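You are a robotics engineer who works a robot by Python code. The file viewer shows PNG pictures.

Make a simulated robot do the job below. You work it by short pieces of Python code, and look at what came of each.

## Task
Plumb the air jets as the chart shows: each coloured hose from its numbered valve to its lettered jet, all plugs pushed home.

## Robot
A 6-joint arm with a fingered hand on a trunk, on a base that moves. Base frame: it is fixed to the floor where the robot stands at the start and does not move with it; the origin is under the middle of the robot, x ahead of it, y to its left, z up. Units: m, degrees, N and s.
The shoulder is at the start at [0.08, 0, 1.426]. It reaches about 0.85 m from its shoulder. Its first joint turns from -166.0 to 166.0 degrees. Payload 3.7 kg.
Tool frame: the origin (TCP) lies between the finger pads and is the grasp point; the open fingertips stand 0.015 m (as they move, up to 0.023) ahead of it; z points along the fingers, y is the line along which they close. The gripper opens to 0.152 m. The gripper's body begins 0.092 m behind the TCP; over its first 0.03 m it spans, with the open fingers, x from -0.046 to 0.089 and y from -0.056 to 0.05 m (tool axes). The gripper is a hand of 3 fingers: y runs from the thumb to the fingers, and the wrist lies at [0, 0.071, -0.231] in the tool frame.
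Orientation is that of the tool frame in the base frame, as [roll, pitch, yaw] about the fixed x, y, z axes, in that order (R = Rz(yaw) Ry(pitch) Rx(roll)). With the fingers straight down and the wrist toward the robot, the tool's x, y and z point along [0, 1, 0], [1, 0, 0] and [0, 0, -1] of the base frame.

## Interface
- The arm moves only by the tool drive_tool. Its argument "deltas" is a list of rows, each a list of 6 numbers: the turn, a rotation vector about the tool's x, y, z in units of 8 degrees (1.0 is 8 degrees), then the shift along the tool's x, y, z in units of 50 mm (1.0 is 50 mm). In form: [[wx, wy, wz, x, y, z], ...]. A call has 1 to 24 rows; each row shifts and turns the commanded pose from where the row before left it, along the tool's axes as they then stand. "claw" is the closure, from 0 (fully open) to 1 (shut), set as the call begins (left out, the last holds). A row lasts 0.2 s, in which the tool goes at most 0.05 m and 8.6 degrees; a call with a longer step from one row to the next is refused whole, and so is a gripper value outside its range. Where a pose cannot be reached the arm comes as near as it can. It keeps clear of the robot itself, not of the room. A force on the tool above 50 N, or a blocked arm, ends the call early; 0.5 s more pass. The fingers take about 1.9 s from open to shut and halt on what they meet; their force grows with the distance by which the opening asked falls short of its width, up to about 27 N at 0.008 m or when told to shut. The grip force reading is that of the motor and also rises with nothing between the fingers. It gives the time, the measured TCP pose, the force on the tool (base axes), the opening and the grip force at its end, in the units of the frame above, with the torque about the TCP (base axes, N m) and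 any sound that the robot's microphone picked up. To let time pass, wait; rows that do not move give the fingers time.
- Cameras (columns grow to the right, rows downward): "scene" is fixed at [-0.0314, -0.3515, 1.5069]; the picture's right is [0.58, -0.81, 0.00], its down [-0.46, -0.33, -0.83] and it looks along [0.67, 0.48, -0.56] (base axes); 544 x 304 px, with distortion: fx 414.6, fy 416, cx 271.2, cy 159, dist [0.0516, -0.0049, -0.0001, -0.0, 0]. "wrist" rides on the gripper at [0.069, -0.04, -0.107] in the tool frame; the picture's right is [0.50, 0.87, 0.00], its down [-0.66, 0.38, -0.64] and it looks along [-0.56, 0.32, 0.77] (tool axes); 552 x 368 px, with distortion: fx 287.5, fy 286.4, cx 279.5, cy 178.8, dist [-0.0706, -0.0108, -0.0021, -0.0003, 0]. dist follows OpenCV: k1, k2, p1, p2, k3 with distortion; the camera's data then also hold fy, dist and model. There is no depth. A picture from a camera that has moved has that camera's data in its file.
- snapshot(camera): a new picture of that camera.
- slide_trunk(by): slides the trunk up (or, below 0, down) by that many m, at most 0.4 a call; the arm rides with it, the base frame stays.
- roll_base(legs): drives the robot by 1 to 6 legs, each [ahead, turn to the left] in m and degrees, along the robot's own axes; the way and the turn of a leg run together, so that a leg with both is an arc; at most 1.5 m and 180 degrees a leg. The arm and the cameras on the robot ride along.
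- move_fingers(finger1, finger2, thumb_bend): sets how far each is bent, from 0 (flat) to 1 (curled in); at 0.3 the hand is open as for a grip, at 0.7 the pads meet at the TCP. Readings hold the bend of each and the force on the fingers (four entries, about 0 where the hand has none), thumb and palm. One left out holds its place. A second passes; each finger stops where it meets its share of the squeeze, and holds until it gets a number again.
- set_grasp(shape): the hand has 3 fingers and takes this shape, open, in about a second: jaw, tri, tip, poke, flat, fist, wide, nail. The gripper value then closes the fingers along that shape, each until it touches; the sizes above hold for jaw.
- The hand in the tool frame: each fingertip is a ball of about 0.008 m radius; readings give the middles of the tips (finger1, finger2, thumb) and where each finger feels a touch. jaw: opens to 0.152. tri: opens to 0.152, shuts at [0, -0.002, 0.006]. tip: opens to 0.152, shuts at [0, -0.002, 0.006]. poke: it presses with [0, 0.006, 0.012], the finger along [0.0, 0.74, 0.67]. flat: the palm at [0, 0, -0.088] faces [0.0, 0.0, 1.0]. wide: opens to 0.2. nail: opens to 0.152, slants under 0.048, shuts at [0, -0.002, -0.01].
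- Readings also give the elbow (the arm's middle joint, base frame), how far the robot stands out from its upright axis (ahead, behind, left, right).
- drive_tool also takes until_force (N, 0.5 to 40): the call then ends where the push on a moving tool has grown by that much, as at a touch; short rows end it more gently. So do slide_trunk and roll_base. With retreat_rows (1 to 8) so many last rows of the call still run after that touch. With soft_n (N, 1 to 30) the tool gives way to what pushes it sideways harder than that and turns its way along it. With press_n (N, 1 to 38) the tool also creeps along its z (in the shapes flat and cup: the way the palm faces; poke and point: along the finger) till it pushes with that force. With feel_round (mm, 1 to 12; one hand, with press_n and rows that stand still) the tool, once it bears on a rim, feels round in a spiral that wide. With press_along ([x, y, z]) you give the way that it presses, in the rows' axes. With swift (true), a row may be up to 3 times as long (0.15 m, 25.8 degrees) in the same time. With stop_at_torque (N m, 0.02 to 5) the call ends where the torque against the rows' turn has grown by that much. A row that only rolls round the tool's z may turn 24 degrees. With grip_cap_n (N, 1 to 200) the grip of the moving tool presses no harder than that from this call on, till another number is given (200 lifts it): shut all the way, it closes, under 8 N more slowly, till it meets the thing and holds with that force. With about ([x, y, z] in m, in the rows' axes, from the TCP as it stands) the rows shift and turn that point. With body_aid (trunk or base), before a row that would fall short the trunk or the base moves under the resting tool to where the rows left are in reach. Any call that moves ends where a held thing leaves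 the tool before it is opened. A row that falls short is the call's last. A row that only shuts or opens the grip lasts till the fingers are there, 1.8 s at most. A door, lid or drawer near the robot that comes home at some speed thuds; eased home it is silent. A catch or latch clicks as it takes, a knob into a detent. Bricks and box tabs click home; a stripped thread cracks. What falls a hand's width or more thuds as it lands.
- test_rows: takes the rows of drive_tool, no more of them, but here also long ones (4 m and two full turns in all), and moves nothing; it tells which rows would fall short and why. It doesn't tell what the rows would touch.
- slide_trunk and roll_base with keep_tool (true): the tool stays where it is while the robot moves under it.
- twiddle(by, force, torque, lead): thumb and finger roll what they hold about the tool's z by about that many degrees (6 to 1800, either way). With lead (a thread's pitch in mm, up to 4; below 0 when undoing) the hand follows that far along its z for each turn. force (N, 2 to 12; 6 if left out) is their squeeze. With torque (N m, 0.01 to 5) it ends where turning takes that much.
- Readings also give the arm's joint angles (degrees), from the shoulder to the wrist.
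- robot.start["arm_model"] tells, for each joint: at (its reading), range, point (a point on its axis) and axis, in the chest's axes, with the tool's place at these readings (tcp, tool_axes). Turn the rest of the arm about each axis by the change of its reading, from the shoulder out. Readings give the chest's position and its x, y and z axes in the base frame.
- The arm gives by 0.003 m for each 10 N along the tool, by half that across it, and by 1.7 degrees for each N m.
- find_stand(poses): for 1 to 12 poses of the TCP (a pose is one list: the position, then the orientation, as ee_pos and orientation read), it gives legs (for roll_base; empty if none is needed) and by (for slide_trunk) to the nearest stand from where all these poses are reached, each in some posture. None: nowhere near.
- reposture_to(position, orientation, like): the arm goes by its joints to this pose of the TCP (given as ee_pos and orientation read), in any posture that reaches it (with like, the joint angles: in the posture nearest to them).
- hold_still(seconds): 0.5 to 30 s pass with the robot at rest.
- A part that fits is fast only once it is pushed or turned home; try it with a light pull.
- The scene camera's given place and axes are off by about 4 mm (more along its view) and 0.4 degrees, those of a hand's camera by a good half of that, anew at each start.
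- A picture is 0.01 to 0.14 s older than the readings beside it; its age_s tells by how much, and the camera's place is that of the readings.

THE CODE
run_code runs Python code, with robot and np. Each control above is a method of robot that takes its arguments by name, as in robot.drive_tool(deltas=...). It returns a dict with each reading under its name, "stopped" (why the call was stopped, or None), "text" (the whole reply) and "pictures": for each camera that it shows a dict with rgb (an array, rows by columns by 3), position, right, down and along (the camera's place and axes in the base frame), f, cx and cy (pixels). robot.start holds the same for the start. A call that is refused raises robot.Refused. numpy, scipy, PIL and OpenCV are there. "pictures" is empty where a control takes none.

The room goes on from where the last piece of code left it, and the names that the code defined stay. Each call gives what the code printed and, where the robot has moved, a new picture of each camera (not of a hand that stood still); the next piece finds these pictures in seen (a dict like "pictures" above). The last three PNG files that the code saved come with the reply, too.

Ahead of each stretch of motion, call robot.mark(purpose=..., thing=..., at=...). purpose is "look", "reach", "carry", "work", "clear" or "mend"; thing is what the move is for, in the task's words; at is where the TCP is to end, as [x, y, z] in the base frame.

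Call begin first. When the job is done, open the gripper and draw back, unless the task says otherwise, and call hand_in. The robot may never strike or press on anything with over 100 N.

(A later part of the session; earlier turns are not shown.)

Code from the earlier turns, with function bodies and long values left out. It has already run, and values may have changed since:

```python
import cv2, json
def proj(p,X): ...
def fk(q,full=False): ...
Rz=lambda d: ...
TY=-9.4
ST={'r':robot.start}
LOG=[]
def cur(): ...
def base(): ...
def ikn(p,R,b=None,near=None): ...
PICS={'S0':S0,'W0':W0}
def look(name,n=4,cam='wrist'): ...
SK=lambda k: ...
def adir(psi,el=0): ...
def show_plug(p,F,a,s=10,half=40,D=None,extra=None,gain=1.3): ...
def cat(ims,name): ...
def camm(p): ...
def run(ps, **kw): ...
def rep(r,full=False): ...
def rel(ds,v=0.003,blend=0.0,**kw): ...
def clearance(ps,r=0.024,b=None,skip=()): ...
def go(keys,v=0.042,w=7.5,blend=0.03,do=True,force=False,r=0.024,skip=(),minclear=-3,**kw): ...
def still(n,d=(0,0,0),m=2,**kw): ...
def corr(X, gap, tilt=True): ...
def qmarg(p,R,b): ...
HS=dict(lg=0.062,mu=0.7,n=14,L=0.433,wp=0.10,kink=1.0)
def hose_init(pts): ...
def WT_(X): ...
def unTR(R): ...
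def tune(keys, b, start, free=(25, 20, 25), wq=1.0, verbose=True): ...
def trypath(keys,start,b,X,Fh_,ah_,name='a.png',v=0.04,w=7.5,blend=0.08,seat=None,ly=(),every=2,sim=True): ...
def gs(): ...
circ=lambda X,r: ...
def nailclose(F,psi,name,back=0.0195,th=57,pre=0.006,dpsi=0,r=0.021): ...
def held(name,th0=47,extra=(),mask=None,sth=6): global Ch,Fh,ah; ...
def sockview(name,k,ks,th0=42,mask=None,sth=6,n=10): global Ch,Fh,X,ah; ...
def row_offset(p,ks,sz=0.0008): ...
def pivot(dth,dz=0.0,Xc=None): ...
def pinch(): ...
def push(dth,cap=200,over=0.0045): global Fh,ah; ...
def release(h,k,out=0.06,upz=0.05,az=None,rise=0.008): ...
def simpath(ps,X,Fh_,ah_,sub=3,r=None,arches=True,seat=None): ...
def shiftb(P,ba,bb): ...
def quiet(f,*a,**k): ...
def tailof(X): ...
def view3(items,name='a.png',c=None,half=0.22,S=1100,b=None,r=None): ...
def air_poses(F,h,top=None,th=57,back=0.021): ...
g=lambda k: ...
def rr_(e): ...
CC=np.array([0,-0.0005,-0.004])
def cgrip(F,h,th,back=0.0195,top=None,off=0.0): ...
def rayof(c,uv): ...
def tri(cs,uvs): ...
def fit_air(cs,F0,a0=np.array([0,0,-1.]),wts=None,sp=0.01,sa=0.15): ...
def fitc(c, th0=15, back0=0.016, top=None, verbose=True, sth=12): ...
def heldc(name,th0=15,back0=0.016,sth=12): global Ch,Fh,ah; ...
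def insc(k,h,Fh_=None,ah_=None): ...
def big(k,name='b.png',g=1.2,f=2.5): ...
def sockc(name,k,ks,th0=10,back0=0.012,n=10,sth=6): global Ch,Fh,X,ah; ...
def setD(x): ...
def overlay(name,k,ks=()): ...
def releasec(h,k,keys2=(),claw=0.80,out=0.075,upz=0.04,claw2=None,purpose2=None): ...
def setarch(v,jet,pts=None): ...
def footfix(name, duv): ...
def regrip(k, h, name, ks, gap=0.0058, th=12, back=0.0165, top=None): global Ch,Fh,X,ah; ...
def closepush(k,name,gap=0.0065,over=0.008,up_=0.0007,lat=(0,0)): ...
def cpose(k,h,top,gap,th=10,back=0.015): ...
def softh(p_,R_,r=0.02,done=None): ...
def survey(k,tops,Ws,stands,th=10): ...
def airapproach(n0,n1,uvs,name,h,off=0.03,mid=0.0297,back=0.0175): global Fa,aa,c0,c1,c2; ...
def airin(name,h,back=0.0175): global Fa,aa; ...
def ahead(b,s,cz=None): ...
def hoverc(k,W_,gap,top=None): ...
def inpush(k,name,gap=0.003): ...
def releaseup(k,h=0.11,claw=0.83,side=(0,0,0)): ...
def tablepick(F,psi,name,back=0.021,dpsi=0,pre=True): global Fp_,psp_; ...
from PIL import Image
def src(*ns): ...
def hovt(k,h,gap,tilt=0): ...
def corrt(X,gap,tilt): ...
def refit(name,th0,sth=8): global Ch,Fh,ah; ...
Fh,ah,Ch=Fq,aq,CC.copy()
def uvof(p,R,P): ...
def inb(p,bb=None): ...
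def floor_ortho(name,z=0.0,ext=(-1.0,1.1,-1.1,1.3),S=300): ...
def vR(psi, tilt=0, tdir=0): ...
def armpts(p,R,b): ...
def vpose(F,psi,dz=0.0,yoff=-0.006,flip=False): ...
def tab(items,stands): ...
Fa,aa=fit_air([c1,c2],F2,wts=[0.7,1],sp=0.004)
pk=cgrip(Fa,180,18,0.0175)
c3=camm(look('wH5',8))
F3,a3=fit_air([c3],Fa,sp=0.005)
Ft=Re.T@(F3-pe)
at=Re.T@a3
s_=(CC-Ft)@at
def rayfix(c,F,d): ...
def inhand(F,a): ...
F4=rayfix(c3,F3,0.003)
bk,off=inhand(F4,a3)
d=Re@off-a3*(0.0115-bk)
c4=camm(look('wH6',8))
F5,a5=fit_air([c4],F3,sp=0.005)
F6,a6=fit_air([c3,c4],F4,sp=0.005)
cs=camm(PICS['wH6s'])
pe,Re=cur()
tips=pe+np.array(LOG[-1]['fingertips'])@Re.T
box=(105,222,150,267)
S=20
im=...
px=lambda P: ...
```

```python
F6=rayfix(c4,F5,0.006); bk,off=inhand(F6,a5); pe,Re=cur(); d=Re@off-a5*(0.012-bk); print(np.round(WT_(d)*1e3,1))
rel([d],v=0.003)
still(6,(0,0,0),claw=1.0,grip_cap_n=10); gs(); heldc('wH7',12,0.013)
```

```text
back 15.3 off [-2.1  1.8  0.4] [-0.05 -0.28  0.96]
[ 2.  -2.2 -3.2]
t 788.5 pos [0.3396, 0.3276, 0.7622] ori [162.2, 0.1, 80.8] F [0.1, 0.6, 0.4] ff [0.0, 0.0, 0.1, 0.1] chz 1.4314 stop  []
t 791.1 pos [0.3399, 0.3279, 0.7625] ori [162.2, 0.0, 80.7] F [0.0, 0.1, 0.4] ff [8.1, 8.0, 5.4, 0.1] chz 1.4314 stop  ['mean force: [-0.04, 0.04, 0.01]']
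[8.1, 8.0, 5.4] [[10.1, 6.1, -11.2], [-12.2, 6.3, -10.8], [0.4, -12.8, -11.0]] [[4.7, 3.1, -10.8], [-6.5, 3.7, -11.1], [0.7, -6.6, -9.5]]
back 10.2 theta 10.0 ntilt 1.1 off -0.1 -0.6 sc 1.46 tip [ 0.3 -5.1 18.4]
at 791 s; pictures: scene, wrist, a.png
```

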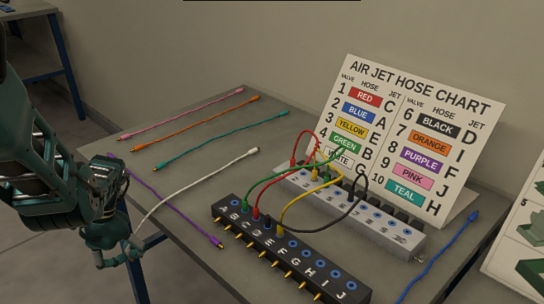

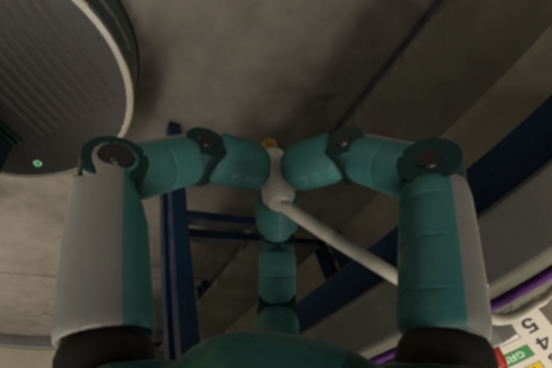

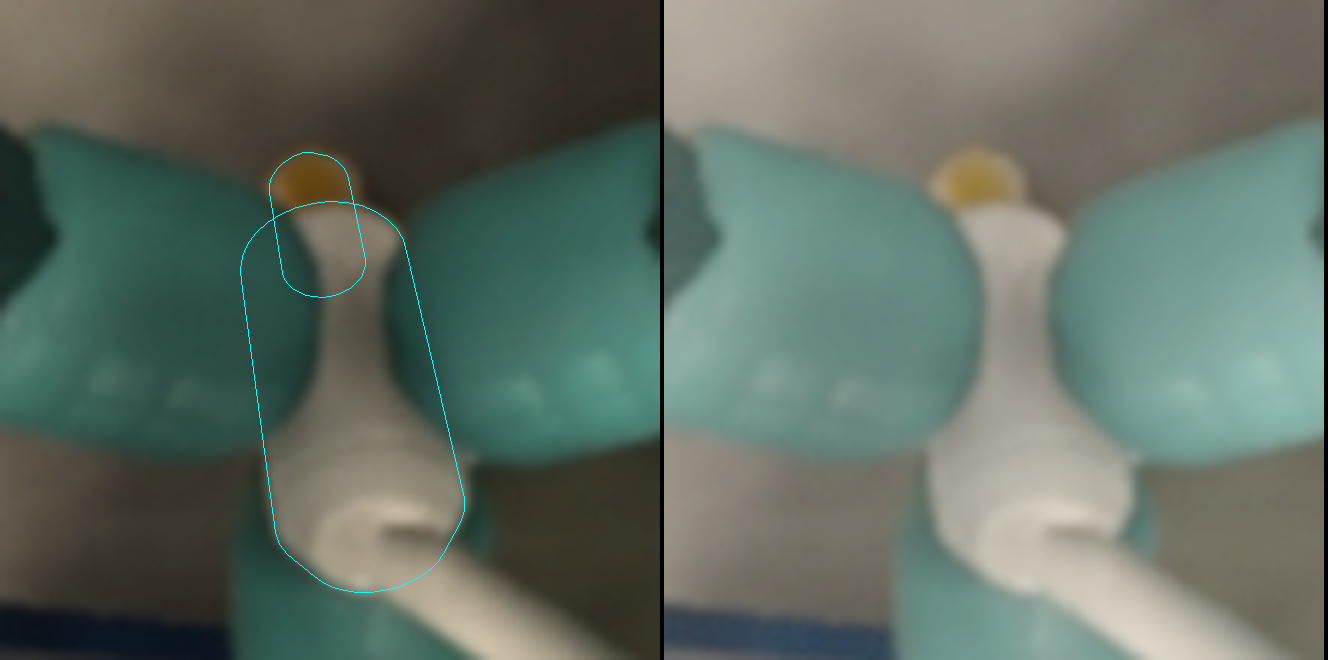

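```python
RH=0.0135; b=base(); b1=ahead(b,0,1.475)
for W_ in (200,210,225,240):
    P=[hoverc('G',W_,g) for g in (0.02,0,-0.0145)]; print(W_,[round(qmarg(p,R,b1)[0]) for p,R in P],np.round(qmarg(*P[1],b1)[1]),clearance(P[-1:],RH,b1),softh(*P[-1],r=RH))
st=shiftb(ST['cmd'],b,b1); pG=hoverc('G',212,0.02); print(np.round(unTR(pG[1])),np.round(unTR(st[1])))
kD=tune([((0.29,0.39,0.92),15,58,-150),((0.38,0.41,1.11),40,42,-85),((0.48,0.42,1.33),55,30,-25),((0.385,0.30,1.35),82,29,-8),((0.315,0.16,1.27),85,26,8),((0.335,0.06,1.10),62,40,25),((0.43,0.04,0.985),50,62,25)],b1,st)+[pG]
HS['stiff']=False; J=WT_(st[0]+st[1]@(Fh-ah*0.0297)); Xw=hose_init([J,(0.35,0.385,0.855),(0.5,0.395,0.845),(0.74,0.408,0.846)])
ps,Xs=trypath(kD,st,b1,Xw,Fh,ah,blend=0.08,every=3)
```

```text
200 [21, 23, 24] [ 52.  22.  68.  16. -64. 149.] {'table': (39, 'th'), 'jets': (3, 'th'), 'plugs': (39, 'f2')} 6:cam0
210 [32, 34, 35] [ 53.  23.  67.  20. -66. 138.] {'table': (39, 'th'), 'jets': (3, 'th')} 6:cam4
225 [35, 35, 35] [ 54.  24.  64.  26. -72. 122.] {'table': (39, 'th'), 'jets': (3, 'th'), 'plugs': (36, 'th')} 
240 [33, 36, 36] [ 54.  26.  61.  29. -78. 108.] {'table': (39, 'th'), 'jets': (3, 'th'), 'plugs': (21, 'th')} 6:f1-3
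[-154.   80.  174.] [ -0.  72. 180.]
(0.29, 0.39, 0.92) [  15.   58. -150.] 25
(0.38, 0.41, 1.11) [ 40.  42. -85.] 25
(0.48, 0.42, 1.33) [ 55.  30. -25.] 27
(0.385, 0.3, 1.35) [83. 29. -8.] 16
(0.315, 0.16, 1.27) [86. 25.  8.] 16
(0.335, 0.06, 1.1) [62. 40. 25.] 19
(0.43, 0.04, 0.985) [50. 62. 25.] 17
rows 40 margin 13 maxstep 16 minJ6 63 end [ 53.  22.  71.  21. -71. 138.]
marg [31, 28, 25, 25, 24, 23, 23, 23, 23, 24, 24, 26, 26, 25, 25, 25, 25, 23, 21, 19, 17, 17, 14, 12, 13, 17, 17, 18, 17, 17, 18, 18, 17, 16, 17, 18, 20, 23, 27, 32, 34]
Traceback (most recent call last):
  File "code414", line 7, in <module>
    ps,Xs=trypath(kD,st,b1,Xw,Fh,ah,blend=0.08,every=3)
          ~~~~~~~^^^^^^^^^^^^^^^^^^^^^^^^^^^^^^^^^^^^^^
  File "code186", line 3, in trypath
    print(check(ps,b)); print('marg',[int(m) for m in mm]); print('soft',[int(round(soft(p_,R_,b,DONE,RH)[0]*1e3)) if m>-99 else None for (p_,R_),m in zip(ps,mm)]); print(clearance(ps[1:],RH,b))
                                                                                    ~~~~^^^^^^^^^^^^^^^^^
  File "code153", line 13, in soft
    N,C,Rr=allsph(p,R,b,r,q); worst=(-0.1,None,None)
           ~~~~~~^^^^^^^^^^^
  File "code153", line 8, in allsph
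    sh,el,wr=armpts(p,R,b,q)
             ~~~~~~^^^^^^^^^
TypeError: armpts() takes 3 positional arguments but 4 were given
at 791 s; pictures: none, as the robot has not moved
```

```python
def armpts(p,R,b,q=None):
    q=ikn(p,R,b) if q is None else q; A=fk(q,True)[3]@Rz(b[2]).T+[b[0],b[1],b[3]]; return A[1],A[2],A[4]
ps,Xs=trypath(kD,st,b1,Xw,Fh,ah,blend=0.08,every=3)
```

```text
rows 40 margin 13 maxstep 16 minJ6 63 end [ 53.  22.  71.  21. -71. 138.]
marg [31, 28, 25, 25, 24, 23, 23, 23, 23, 24, 24, 26, 26, 25, 25, 25, 25, 23, 21, 19, 17, 17, 14, 12, 13, 17, 17, 18, 17, 17, 18, 18, 17, 16, 17, 18, 20, 23, 27, 32, 34]
soft [-100, -100, -100, -100, -100, -100, -100, -100, -100, -100, -100, -100, -100, -100, -100, -100, -100, -100, -100, -100, -100, -100, -100, -100, -100, -100, -100, -100, -100, -100, -100, -100, -100, -100, -69, -51, -38, -34, -26, -6, 1]
{'jets': (38, 'th')}
loose plug F [0.303 0.049 0.553] az 168 el -90
at 791 s; pictures: a.png
```

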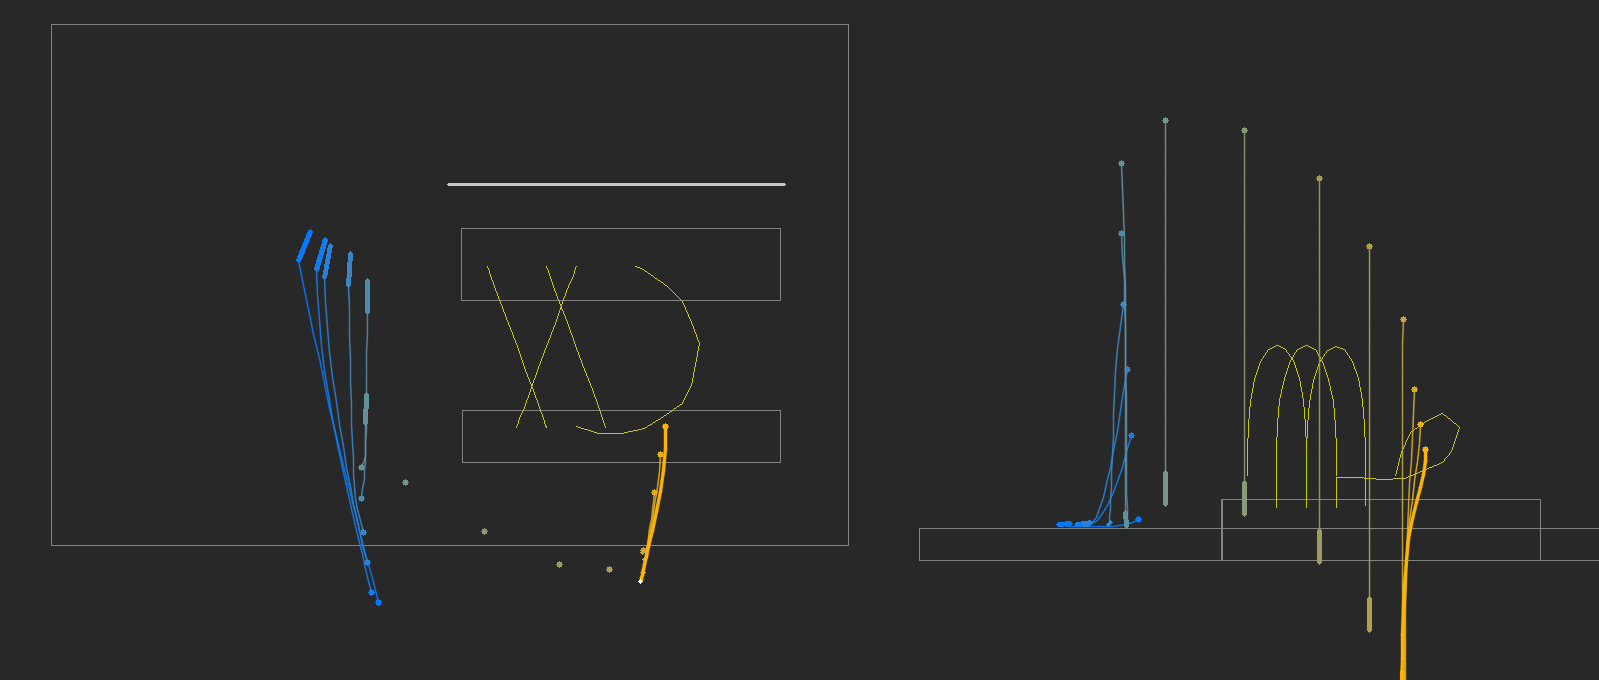

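```python
robot.mark(purpose='carry',thing='white hose, plug to jet G',at=[float(x) for x in pG[0]])
rel([(0,0,0.012)],v=0.006,claw=1.0,grip_cap_n=18); gs()
r=robot.slide_trunk(by=0.044); rep(r); ST['cmd']=cur()
kD[2]=(kD[2][0]+[0,0,0.015],kD[2][1]); kD[3]=(kD[3][0]+[0,0,0.012],kD[3][1])
ps=go(kD,v=0.04,blend=0.08,r=RH,do=False); print([int(qmarg(p,R,base())[0]) for p,R in ps])
def ffs(): return [LOG[-1]['finger forces'][i] for i in (0,1,4)]
run(ps[:21]); gs(); look('wC0s',cam='scene',n=2); look('wC0',n=2)
if min(ffs())>4: run(ps[20:]); gs(); look('wC1s',cam='scene'); big('wC1s','b.png',g=1.3); sockc('wC1','G',['G','H','I'],10,0.0105)
```

```text
t 792.1 pos [0.3398, 0.3284, 0.7755] ori [162.2, 0.0, 80.8] F [0.0, -0.7, 0.7] ff [13.8, 14.7, 12.2, 0.0] chz 1.4314 stop  []
[13.8, 14.7, 12.2] [[10.1, 6.1, -11.2], [-12.2, 6.3, -10.8], [0.1, -12.1, -11.9]] [[4.4, 2.5, -9.4], [-7.3, 3.9, -9.0], [-1.2, -7.4, -6.6]]
t 793.2 pos [0.3398, 0.3291, 0.8172] ori [162.2, 0.0, 80.7] F [-0.2, 0.4, -0.1] ff [13.8, 14.7, 12.2, 0.0] chz 1.4746 stop  []
rows 41 margin 12 maxstep 15 minJ6 65 end [ 53.  22.  72.  21. -72. 138.] | every row is in reach | {'jets': (38, 'th')}
[28, 26, 24, 25, 24, 23, 23, 23, 23, 24, 24, 26, 25, 24, 24, 24, 24, 23, 20, 19, 17, 16, 14, 12, 12, 14, 17, 17, 18, 17, 17, 18, 18, 17, 16, 17, 18, 20, 23, 27, 32, 33]
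t 798.3 pos [0.4719, 0.2715, 1.357] ori [-121.0, -12.5, -19.9] F [-0.3, -0.1, -0.8] ff [15.8, 15.4, 13.4, 0.0] chz 1.4744 stop  []
[15.8, 15.4, 13.4] [[10.1, 6.1, -11.2], [-12.2, 6.3, -10.8], [0.1, -12.1, -11.9]] [[4.8, 3.2, -9.3], [-6.8, 4.0, -9.2], [-0.9, -7.0, -8.0]]
t 803.0 pos [0.4906, -0.0654, 0.9162] ori [169.7, 1.3, -67.3] F [-0.9, 0.1, 0.0] ff [15.3, 14.0, 14.4, 0.0] chz 1.4744 stop  []
[15.3, 14.0, 14.4] [[10.3, 4.6, -10.8], [-12.2, 6.3, -10.8], [0.1, -12.1, -11.9]] [[4.6, 2.4, -7.4], [-6.7, 4.2, -8.4], [-0.5, -6.7, -8.8]]
back 11.4 theta 16.8 ntilt 4.1 off 0.3 -2.3 sc 1.13 tip [ 2.  -9.7 18.8]
row [0.2 0.1 0. ] 0.99
tip rel [ 3.8 -1.9 20.4]
tilt 7.1 [ 0.12  0.02 -0.99]
at 804 s; pictures: scene, wrist, b.png, a.png
```

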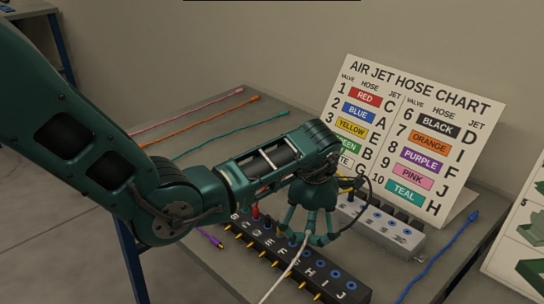

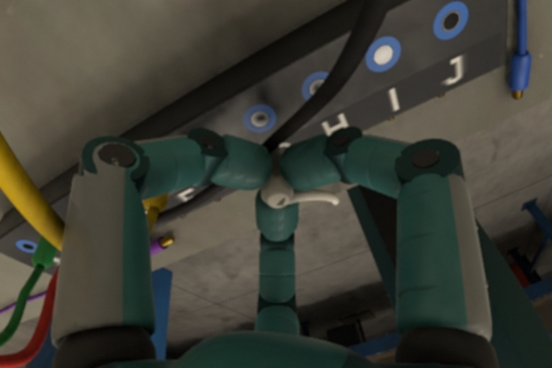

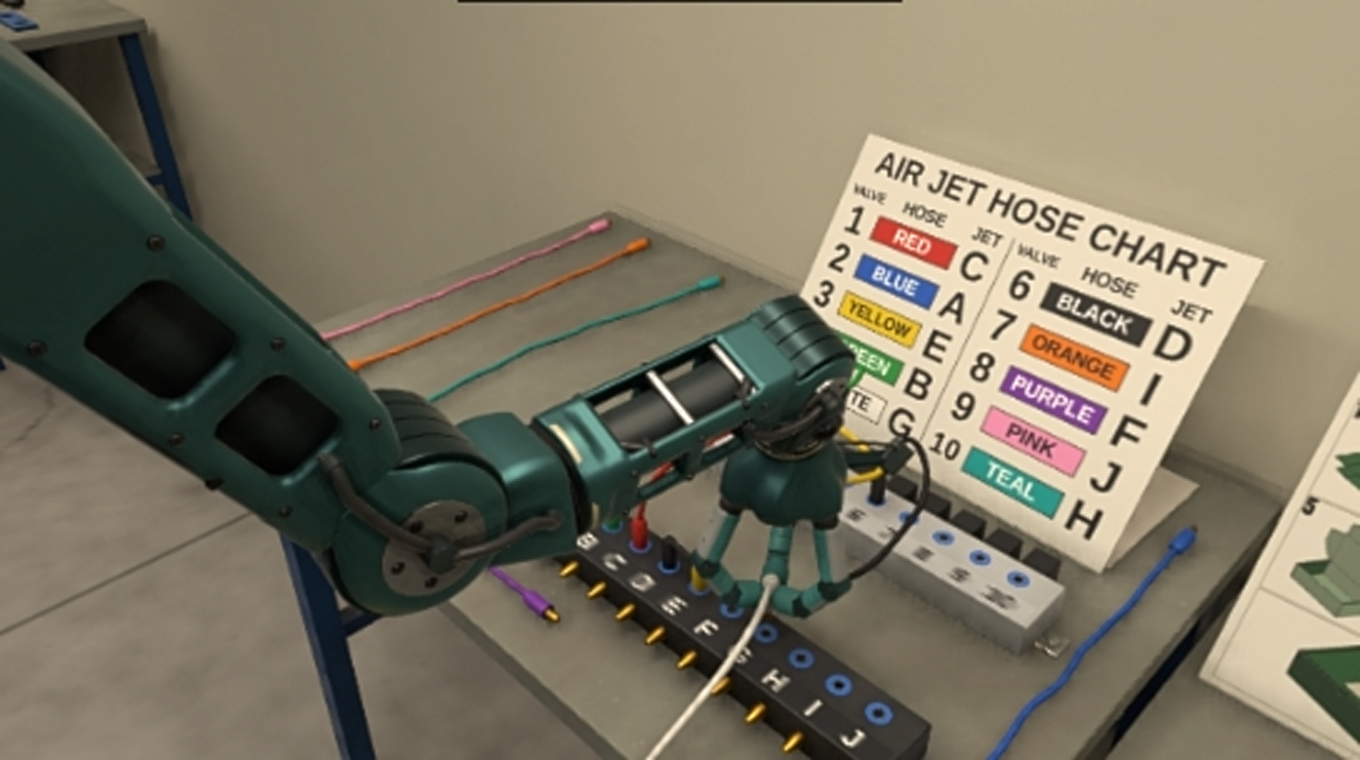

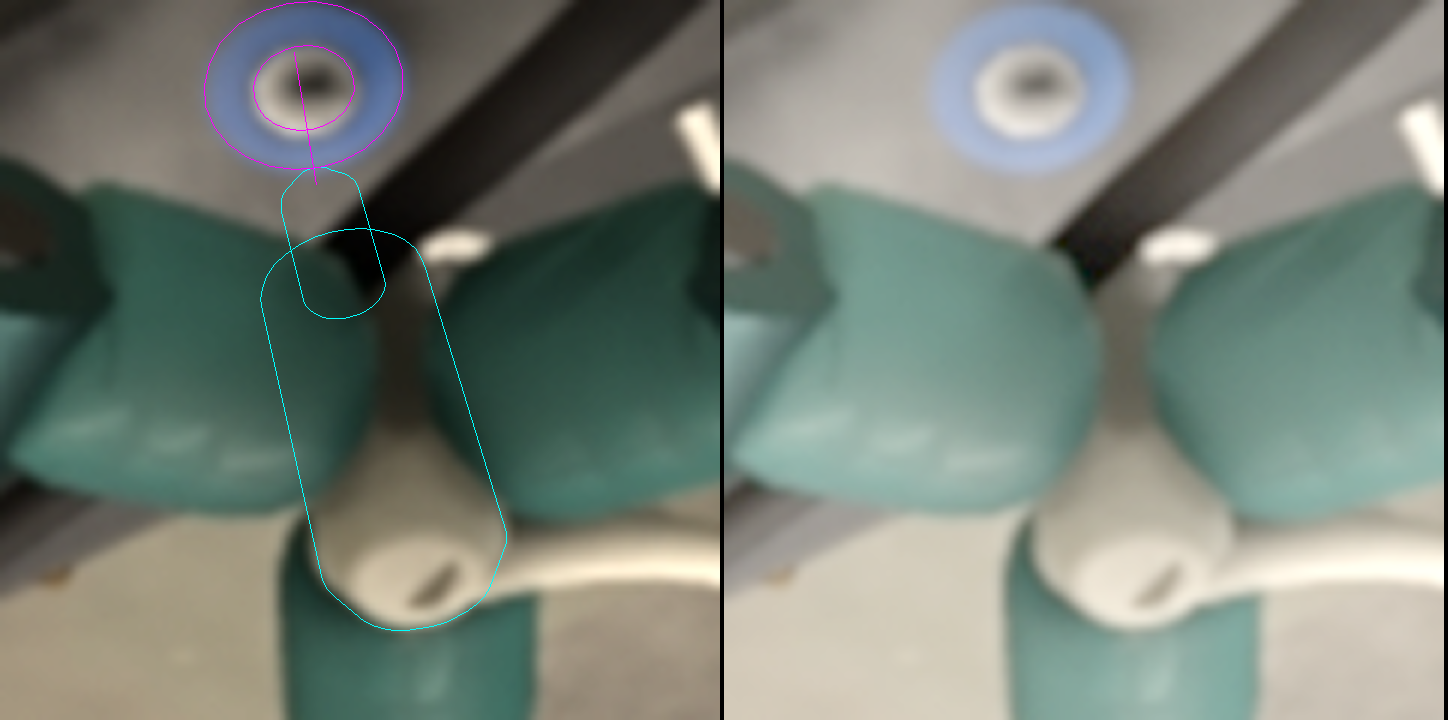

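```python
def zz(name,box,S=10,g=2.0,gam=0.6):
    im=PICS[name]['rgb'][box[1]:box[3],box[0]:box[2]]/255.; return cv2.resize((np.clip(im*g,0,1)**gam*255).astype(np.uint8),None,fx=S,fy=S,interpolation=cv2.INTER_CUBIC)
cat([zz('wH7',(240,125,320,215),9,1.6),zz('wC1',(240,125,320,215),9,1.6)],'a.png'); big('wC1','b.png',g=1.6,f=3); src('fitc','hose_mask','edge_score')
```

```text
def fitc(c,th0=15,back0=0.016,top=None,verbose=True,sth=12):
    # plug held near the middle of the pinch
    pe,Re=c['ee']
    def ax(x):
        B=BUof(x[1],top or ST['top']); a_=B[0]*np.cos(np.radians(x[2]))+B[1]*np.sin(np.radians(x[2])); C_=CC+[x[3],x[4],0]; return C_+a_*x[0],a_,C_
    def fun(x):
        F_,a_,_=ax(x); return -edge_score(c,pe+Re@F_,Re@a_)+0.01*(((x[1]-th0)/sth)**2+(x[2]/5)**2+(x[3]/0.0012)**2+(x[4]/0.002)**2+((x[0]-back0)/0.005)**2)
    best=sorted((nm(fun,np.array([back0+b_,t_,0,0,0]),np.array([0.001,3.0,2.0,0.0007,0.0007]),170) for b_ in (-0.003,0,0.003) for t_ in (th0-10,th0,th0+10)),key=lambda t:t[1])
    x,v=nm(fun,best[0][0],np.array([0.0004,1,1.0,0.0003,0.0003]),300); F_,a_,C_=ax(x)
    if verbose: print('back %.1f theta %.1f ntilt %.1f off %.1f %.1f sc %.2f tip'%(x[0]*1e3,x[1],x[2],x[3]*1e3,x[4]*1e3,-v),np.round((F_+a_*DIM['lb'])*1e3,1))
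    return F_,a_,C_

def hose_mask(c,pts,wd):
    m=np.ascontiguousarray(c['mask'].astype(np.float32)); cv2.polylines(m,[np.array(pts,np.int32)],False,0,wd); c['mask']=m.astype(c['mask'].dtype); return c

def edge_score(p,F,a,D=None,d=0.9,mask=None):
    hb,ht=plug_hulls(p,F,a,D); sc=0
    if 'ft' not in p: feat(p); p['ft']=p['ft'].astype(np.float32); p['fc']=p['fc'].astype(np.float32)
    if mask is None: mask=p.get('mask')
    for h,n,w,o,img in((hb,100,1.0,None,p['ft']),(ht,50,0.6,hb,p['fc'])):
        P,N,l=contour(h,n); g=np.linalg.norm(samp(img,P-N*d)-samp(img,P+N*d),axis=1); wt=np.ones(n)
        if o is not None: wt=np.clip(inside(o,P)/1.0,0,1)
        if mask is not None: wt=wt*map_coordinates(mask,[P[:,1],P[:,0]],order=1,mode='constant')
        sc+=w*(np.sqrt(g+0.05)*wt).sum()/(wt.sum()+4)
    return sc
at 804 s; pictures: a.png, b.png
```

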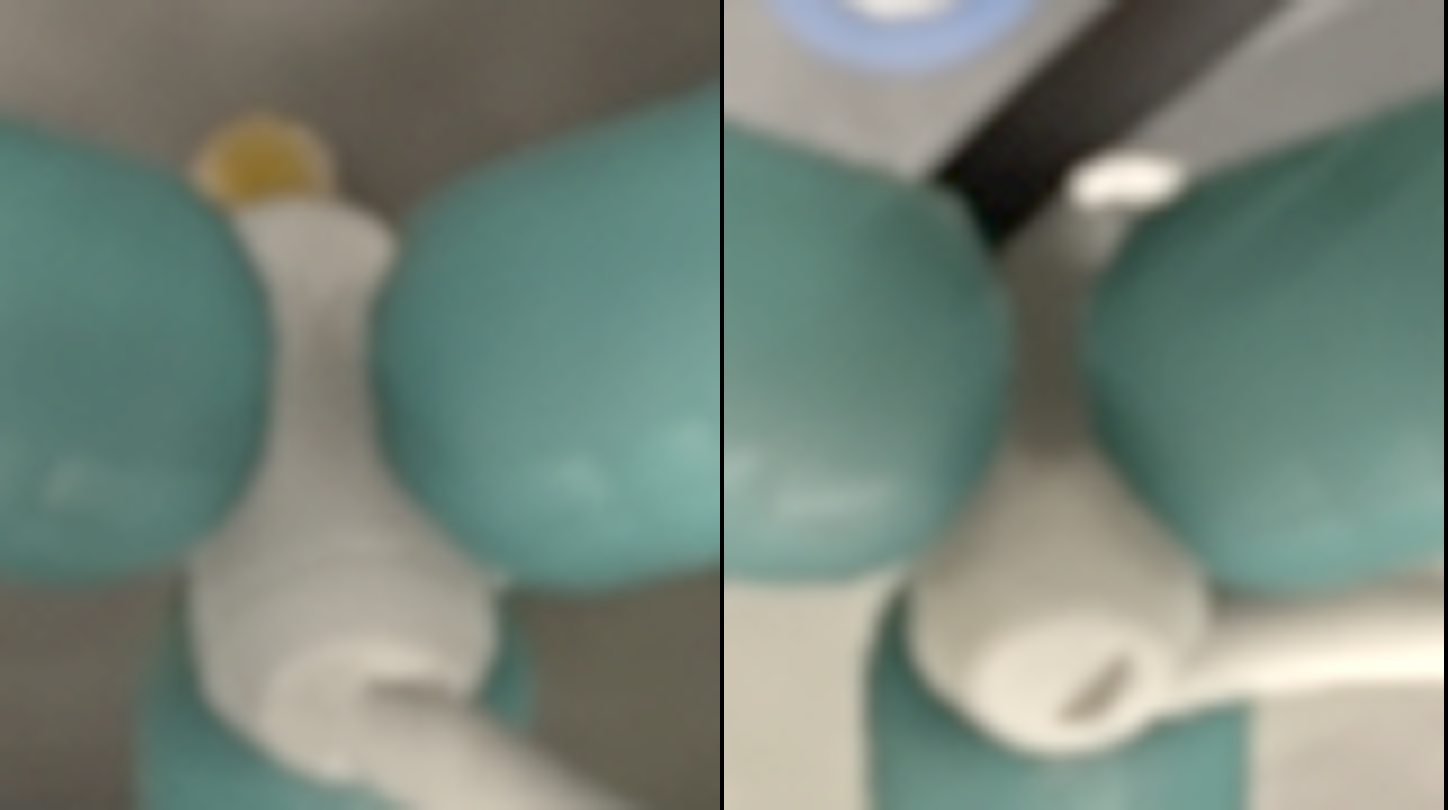

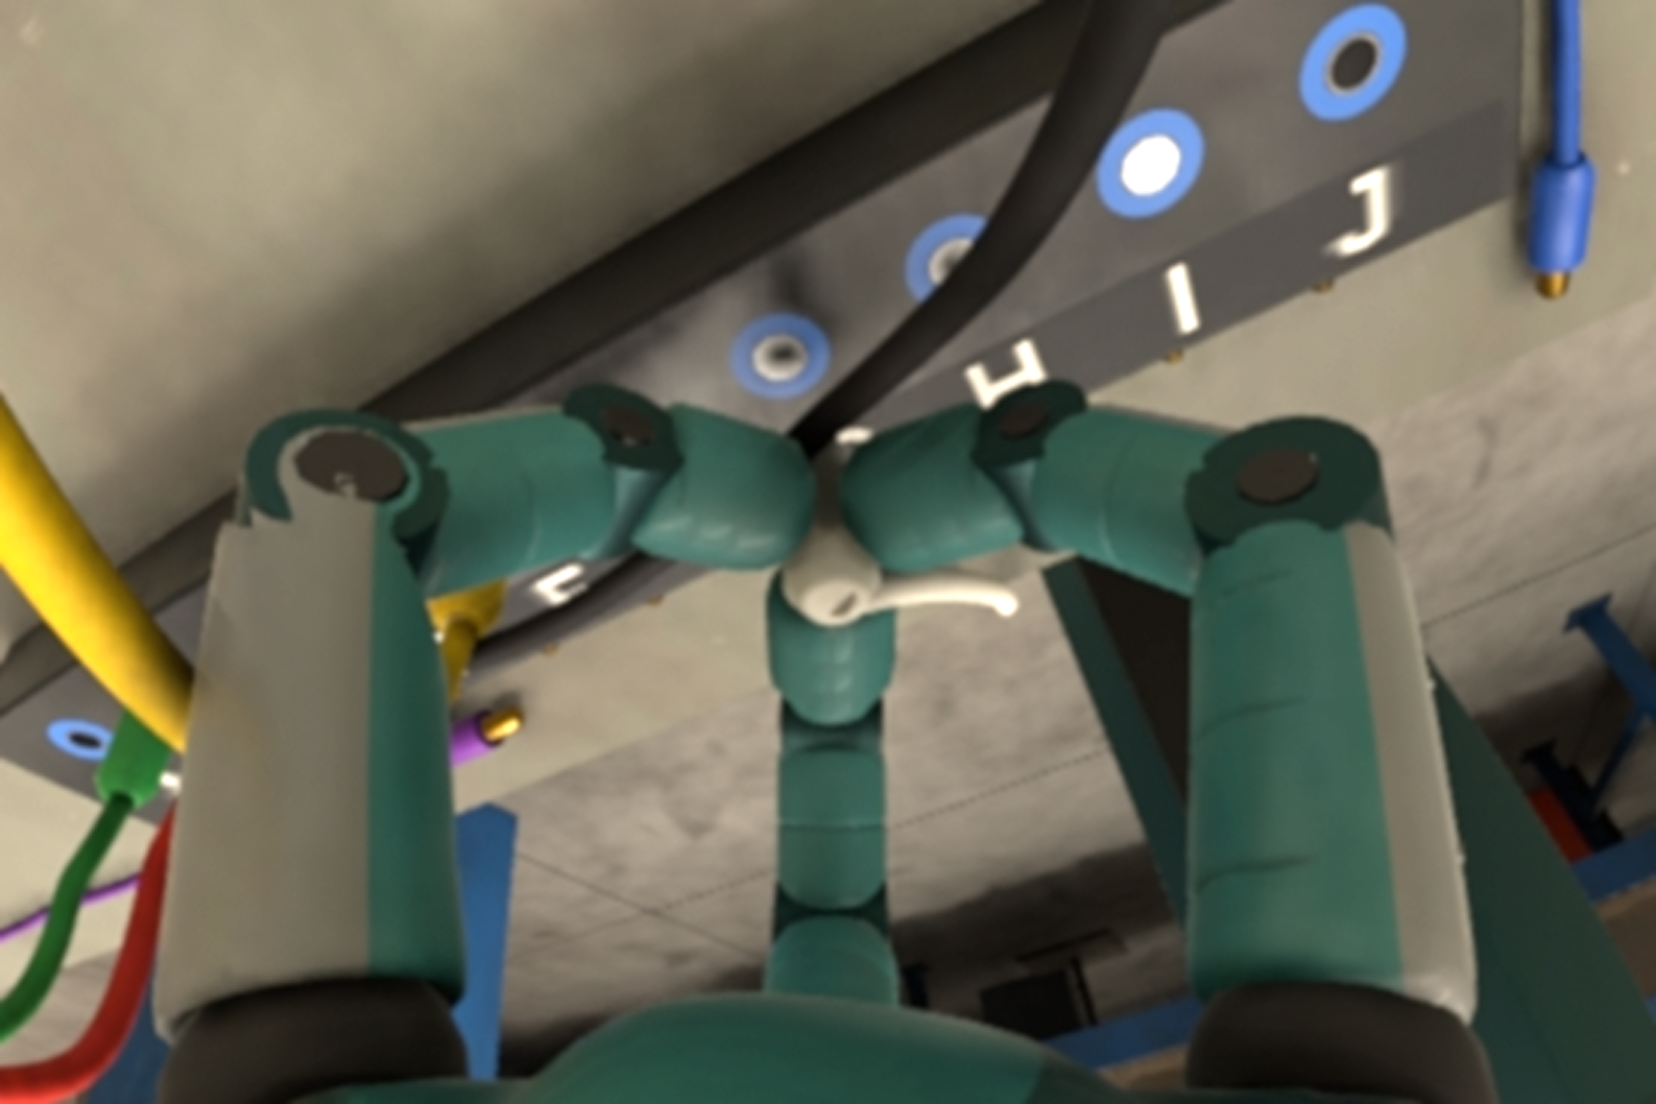

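```python
c=camm(PICS['wH7']); Fh0,ah0,Ch0=fitc(c,10,0.0105,sth=6)
c=camm(PICS['wC1']); m=np.ascontiguousarray(c['mask'].astype(np.float32)); m[:158]=0; c['mask']=m
Fh1,ah1,Ch1=fitc(c,10,0.0102,sth=2.5)
pe,Re=cur(); x,v=row_offset(camm(PICS['wC1']),['G','I','J']); print(np.round(x*1e3,1),v)
cat([show_plug(c,pe+Re@Fh0,Re@ah0,s=6,half=55,gain=1.6),show_plug(c,pe+Re@Fh1,Re@ah1,s=6,half=55,gain=1.6)],'a.png')
```

```text
back 9.3 theta 9.5 ntilt 0.2 off 0.5 -1.1 sc 1.47 tip [ 0.6 -5.2 17.5]
back 10.3 theta 9.3 ntilt -1.6 off 0.3 -1.5 sc 0.91 tip [-0.3 -5.7 18.5]
[-0.1 -0.   0.1] 1.2789181674133112
at 804 s; pictures: a.png
```

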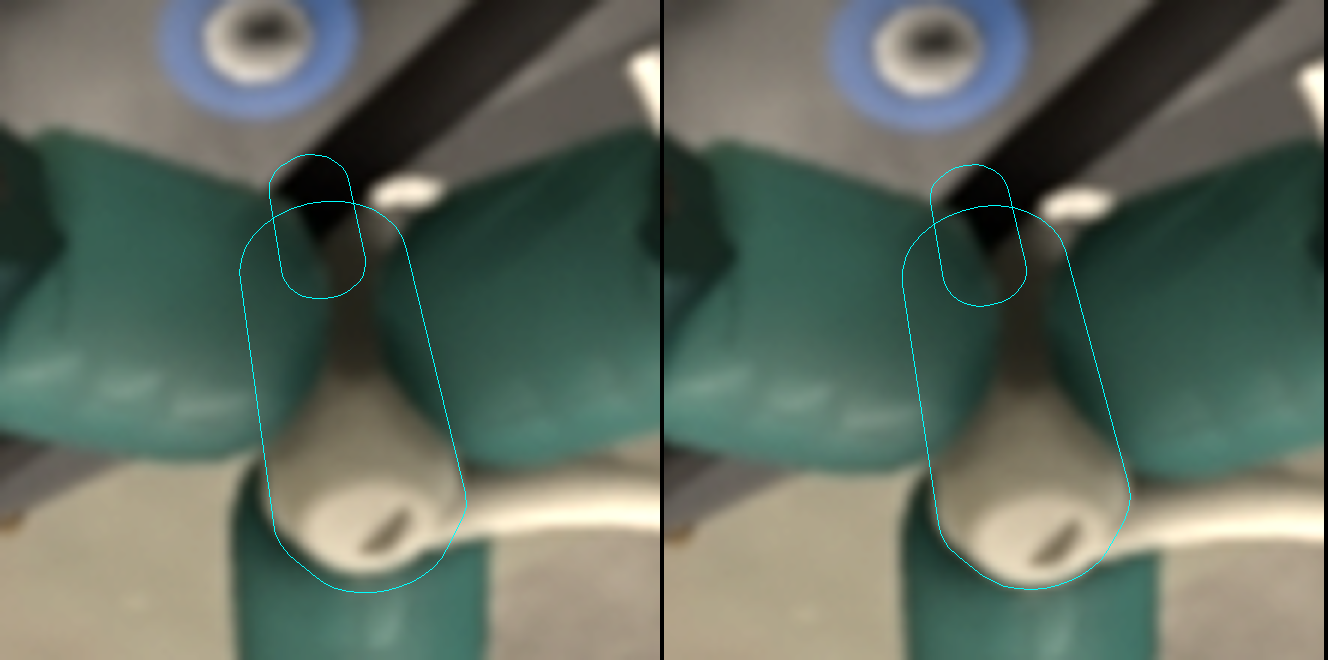

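```python
Tt=np.array([-0.0006,-0.0049,0.0182]); Ch=CC+[0.0004,-0.001,0]; ah=(Tt-Ch)/np.linalg.norm(Tt-Ch); Fh=Tt-ah*0.0125; X=SK('G')+x
robot.mark(purpose='work',thing='white hose, plug into jet G',at=[float(v) for v in X+[0,0,0.006]])
go([corr(X,0.003)],v=0.007,w=4,r=RH); gs()
c=camm(look('wC2',8)); x,v=row_offset(c,['I','J','H']); print(np.round(x*1e3,1),v); overlay('wC2','G'); look('wC2s',cam='scene'); Image.fromarray(zz('wC2s',(270,200,370,280),9,1.6)).save('b.png')
```

```text
rows 4 margin 34 maxstep 2 minJ6 65 end [ 52.  19.  72.  19. -65. 137.] | every row is in reach | {'jets': (19, 'th')}
t 804.9 pos [0.4919, -0.0625, 0.8968] ori [171.3, -2.8, -67.7] F [-0.3, -1.0, 0.3] ff [15.3, 14.1, 14.6, 0.1] chz 1.4744 stop  []
[15.3, 14.1, 14.6] [[10.3, 4.6, -10.8], [-12.2, 6.3, -10.8], [0.1, -12.1, -11.9]] [[4.6, 2.4, -8.4], [-7.1, 2.5, -8.1], [-0.5, -6.8, -8.9]]
[0.9 0.9 0.1] 1.346936946076015
tip rel [1.1 0.6 2.5] tilt 0.3
at 806 s; pictures: scene, wrist, a.png, b.png
```

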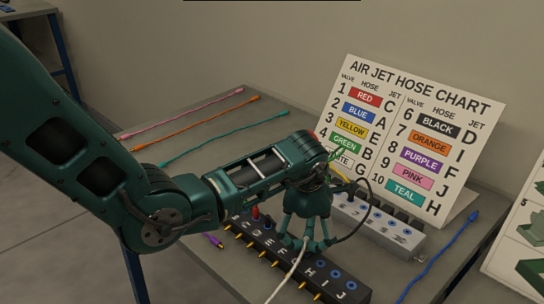

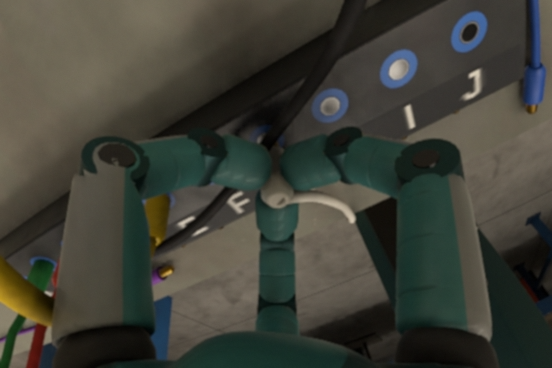

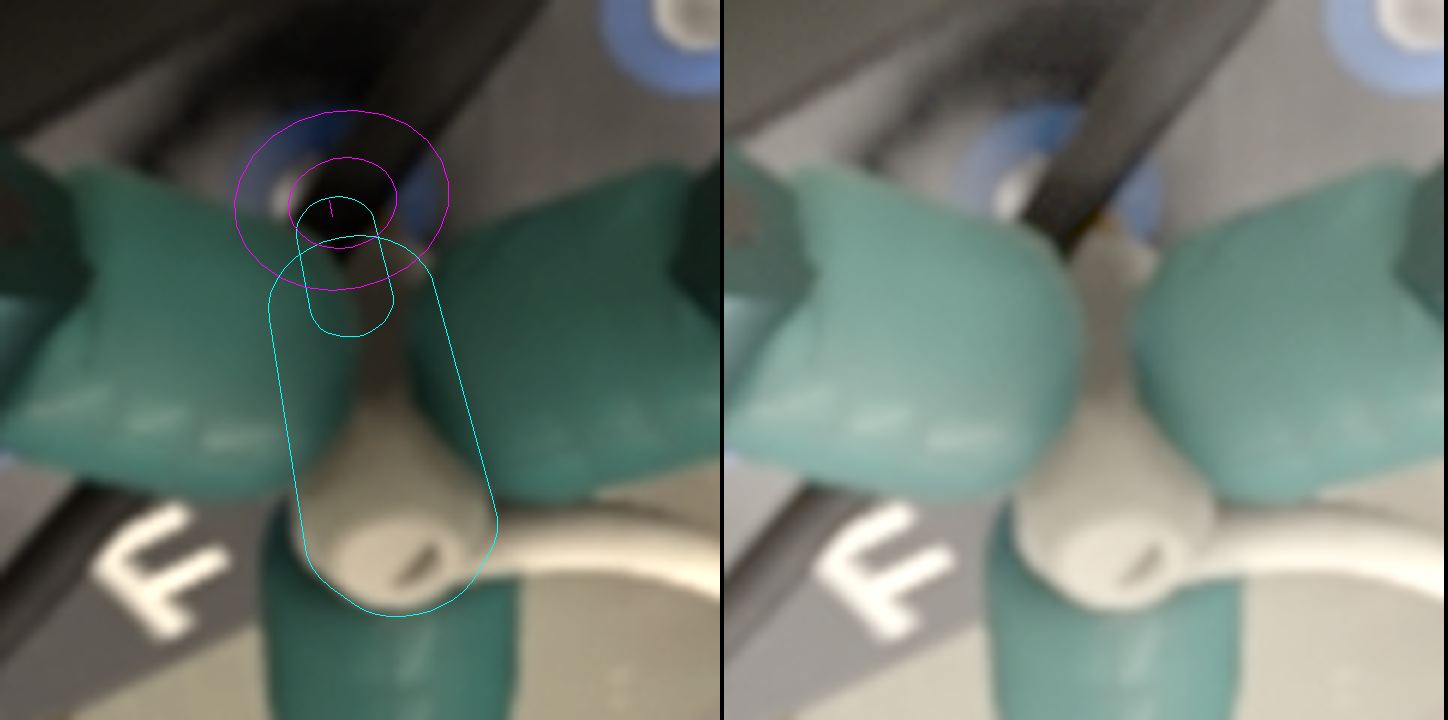

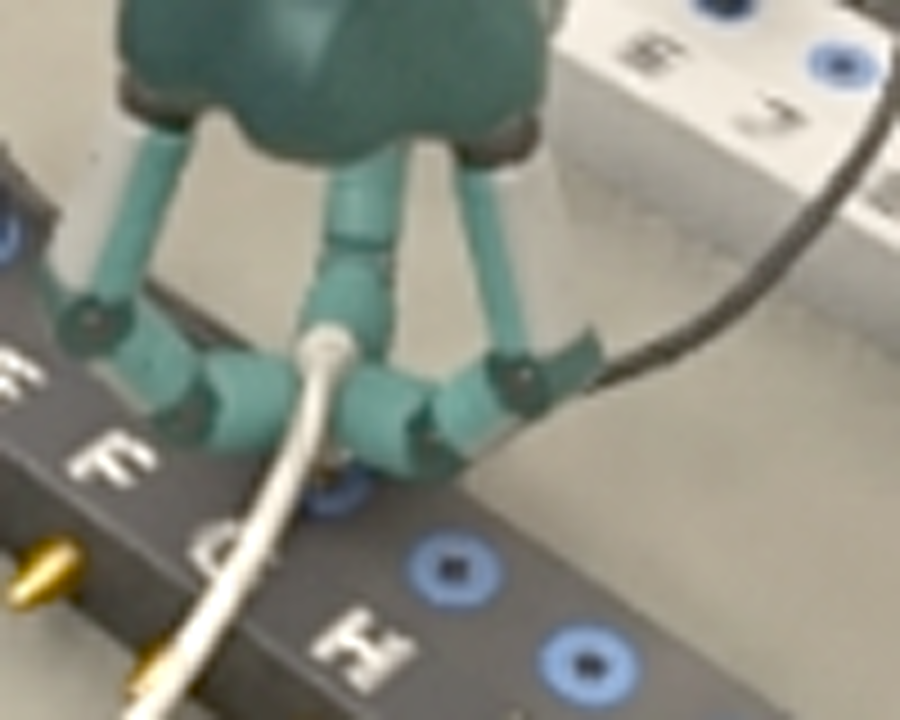

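```python
X=SK('G')+x; ok=inpush('G','wC3',gap=0.0025)
```

```text
t 807.1 pos [0.4929, -0.0626, 0.8975] ori [171.3, -2.8, -67.7] F [-0.1, 0.8, -0.6] ff [15.5, 14.6, 14.7, 0.0] chz 1.4749 stop stopped in row 4: the force on the tool changed by as much a []
tip depth 3.2
[15.5, 14.6, 14.7] [[10.3, 4.6, -10.8], [-12.2, 6.3, -10.8], [0.1, -12.1, -11.9]] [[4.5, 2.6, -7.7], [-7.3, 3.3, -7.2], [-1.2, -7.3, -10.1]]
False
tip rel [ 1.1 -0.4  3.2] tilt 0.3
at 807 s; pictures: scene, wrist, a.png
```

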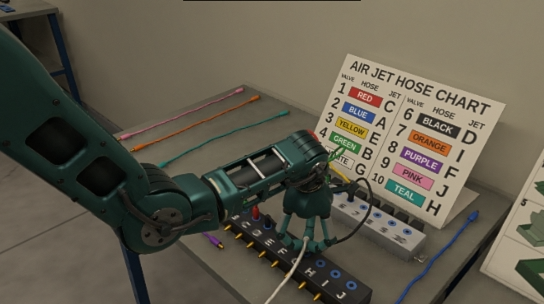

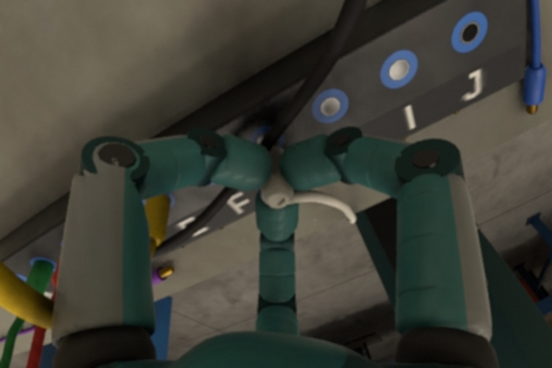

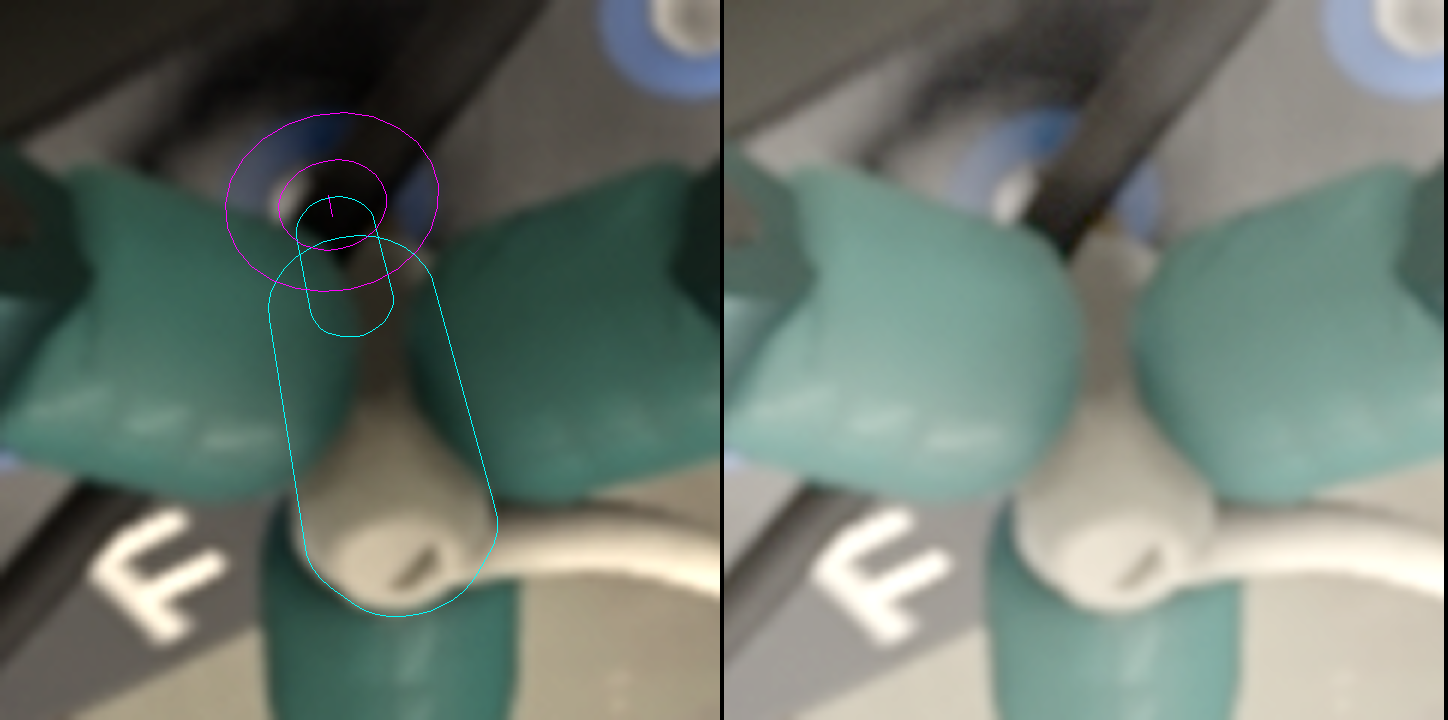

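```python
look('wC3s',n=16,cam='scene'); cs=camm(PICS['wC3s']); pe,Re=cur(); tips=pe+np.array(LOG[-1]['fingertips'])@Re.T
box=(290,230,330,270); S=22
im0=zz('wC3s',box,S,2.0); im=im0.copy(); px=lambda P:((proj(cs,P)-box[:2]+0.5)*S).astype(np.int32)
for t in tips: cv2.circle(im,tuple(map(int,px(t))),int(0.008/np.linalg.norm(t-cs['position'])*415*S),(255,255,0),1)
for k in 'GH': cv2.polylines(im,[px(np.array(circ(SK(k),0.0095)))],True,(255,0,255),1)
F=pe+Re@Fh; a_=Re@ah; cv2.line(im,tuple(map(int,px(F+a_*0.0125))),tuple(map(int,px(F-a_*0.0297))),(0,255,255),1); cv2.circle(im,tuple(map(int,px(F))),4,(0,255,255),-1)
cat([im,im0],'a.png'); print(LOG[-1]['text'])
```

```text
time_s: 807.1
ee_pos: [0.4929, -0.0626, 0.8975]
orientation: [171.3, -2.8, -67.7]
force: [-0.1, 0.8, -0.6]
wrist_torque: [0.05, -0.01, 0.0]
grip_width: 0.0097
finger_force: 18.1
shape: nail
bend: [0.74, 0.73, 0.6]
finger forces: [15.5, 14.6, 0.0, 0.0, 14.7, 0.0]
fingertips: [[0.0103, 0.0046, -0.0108], [-0.0122, 0.0063, -0.0108], [0.0001, -0.0121, -0.0119]]
touch: [[0.0045, 0.0026, -0.0077], [-0.0073, 0.0033, -0.0072], [-0.0012, -0.0073, -0.0101]]
joint angles: [51.7, 19.8, 0.0, 71.2, 18.6, -65.3, 137.0]
elbow: [0.2065, 0.0065, 1.1653]
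joints allow a turn about the tool's z of: [20.0, -80.0]
trunk travel left (down, up): [-0.835, 0.005]
robot x, y, heading: [-0.006, -0.0024, 35.8]
stands out: [0.443, 0.268, 0.304, 0.445]
chest position: [-0.005, -0.0007, 1.4749]
chest axes: [[0.8104, 0.5859, 0.0001], [-0.5859, 0.8104, 0.0], [-0.0001, 0.0, 1.0]]
stopped in row 4: the force on the tool changed by as much as was asked; the commanded pose now lies on the row's line, as far along as the tool got
at 807 s; pictures: a.png
```

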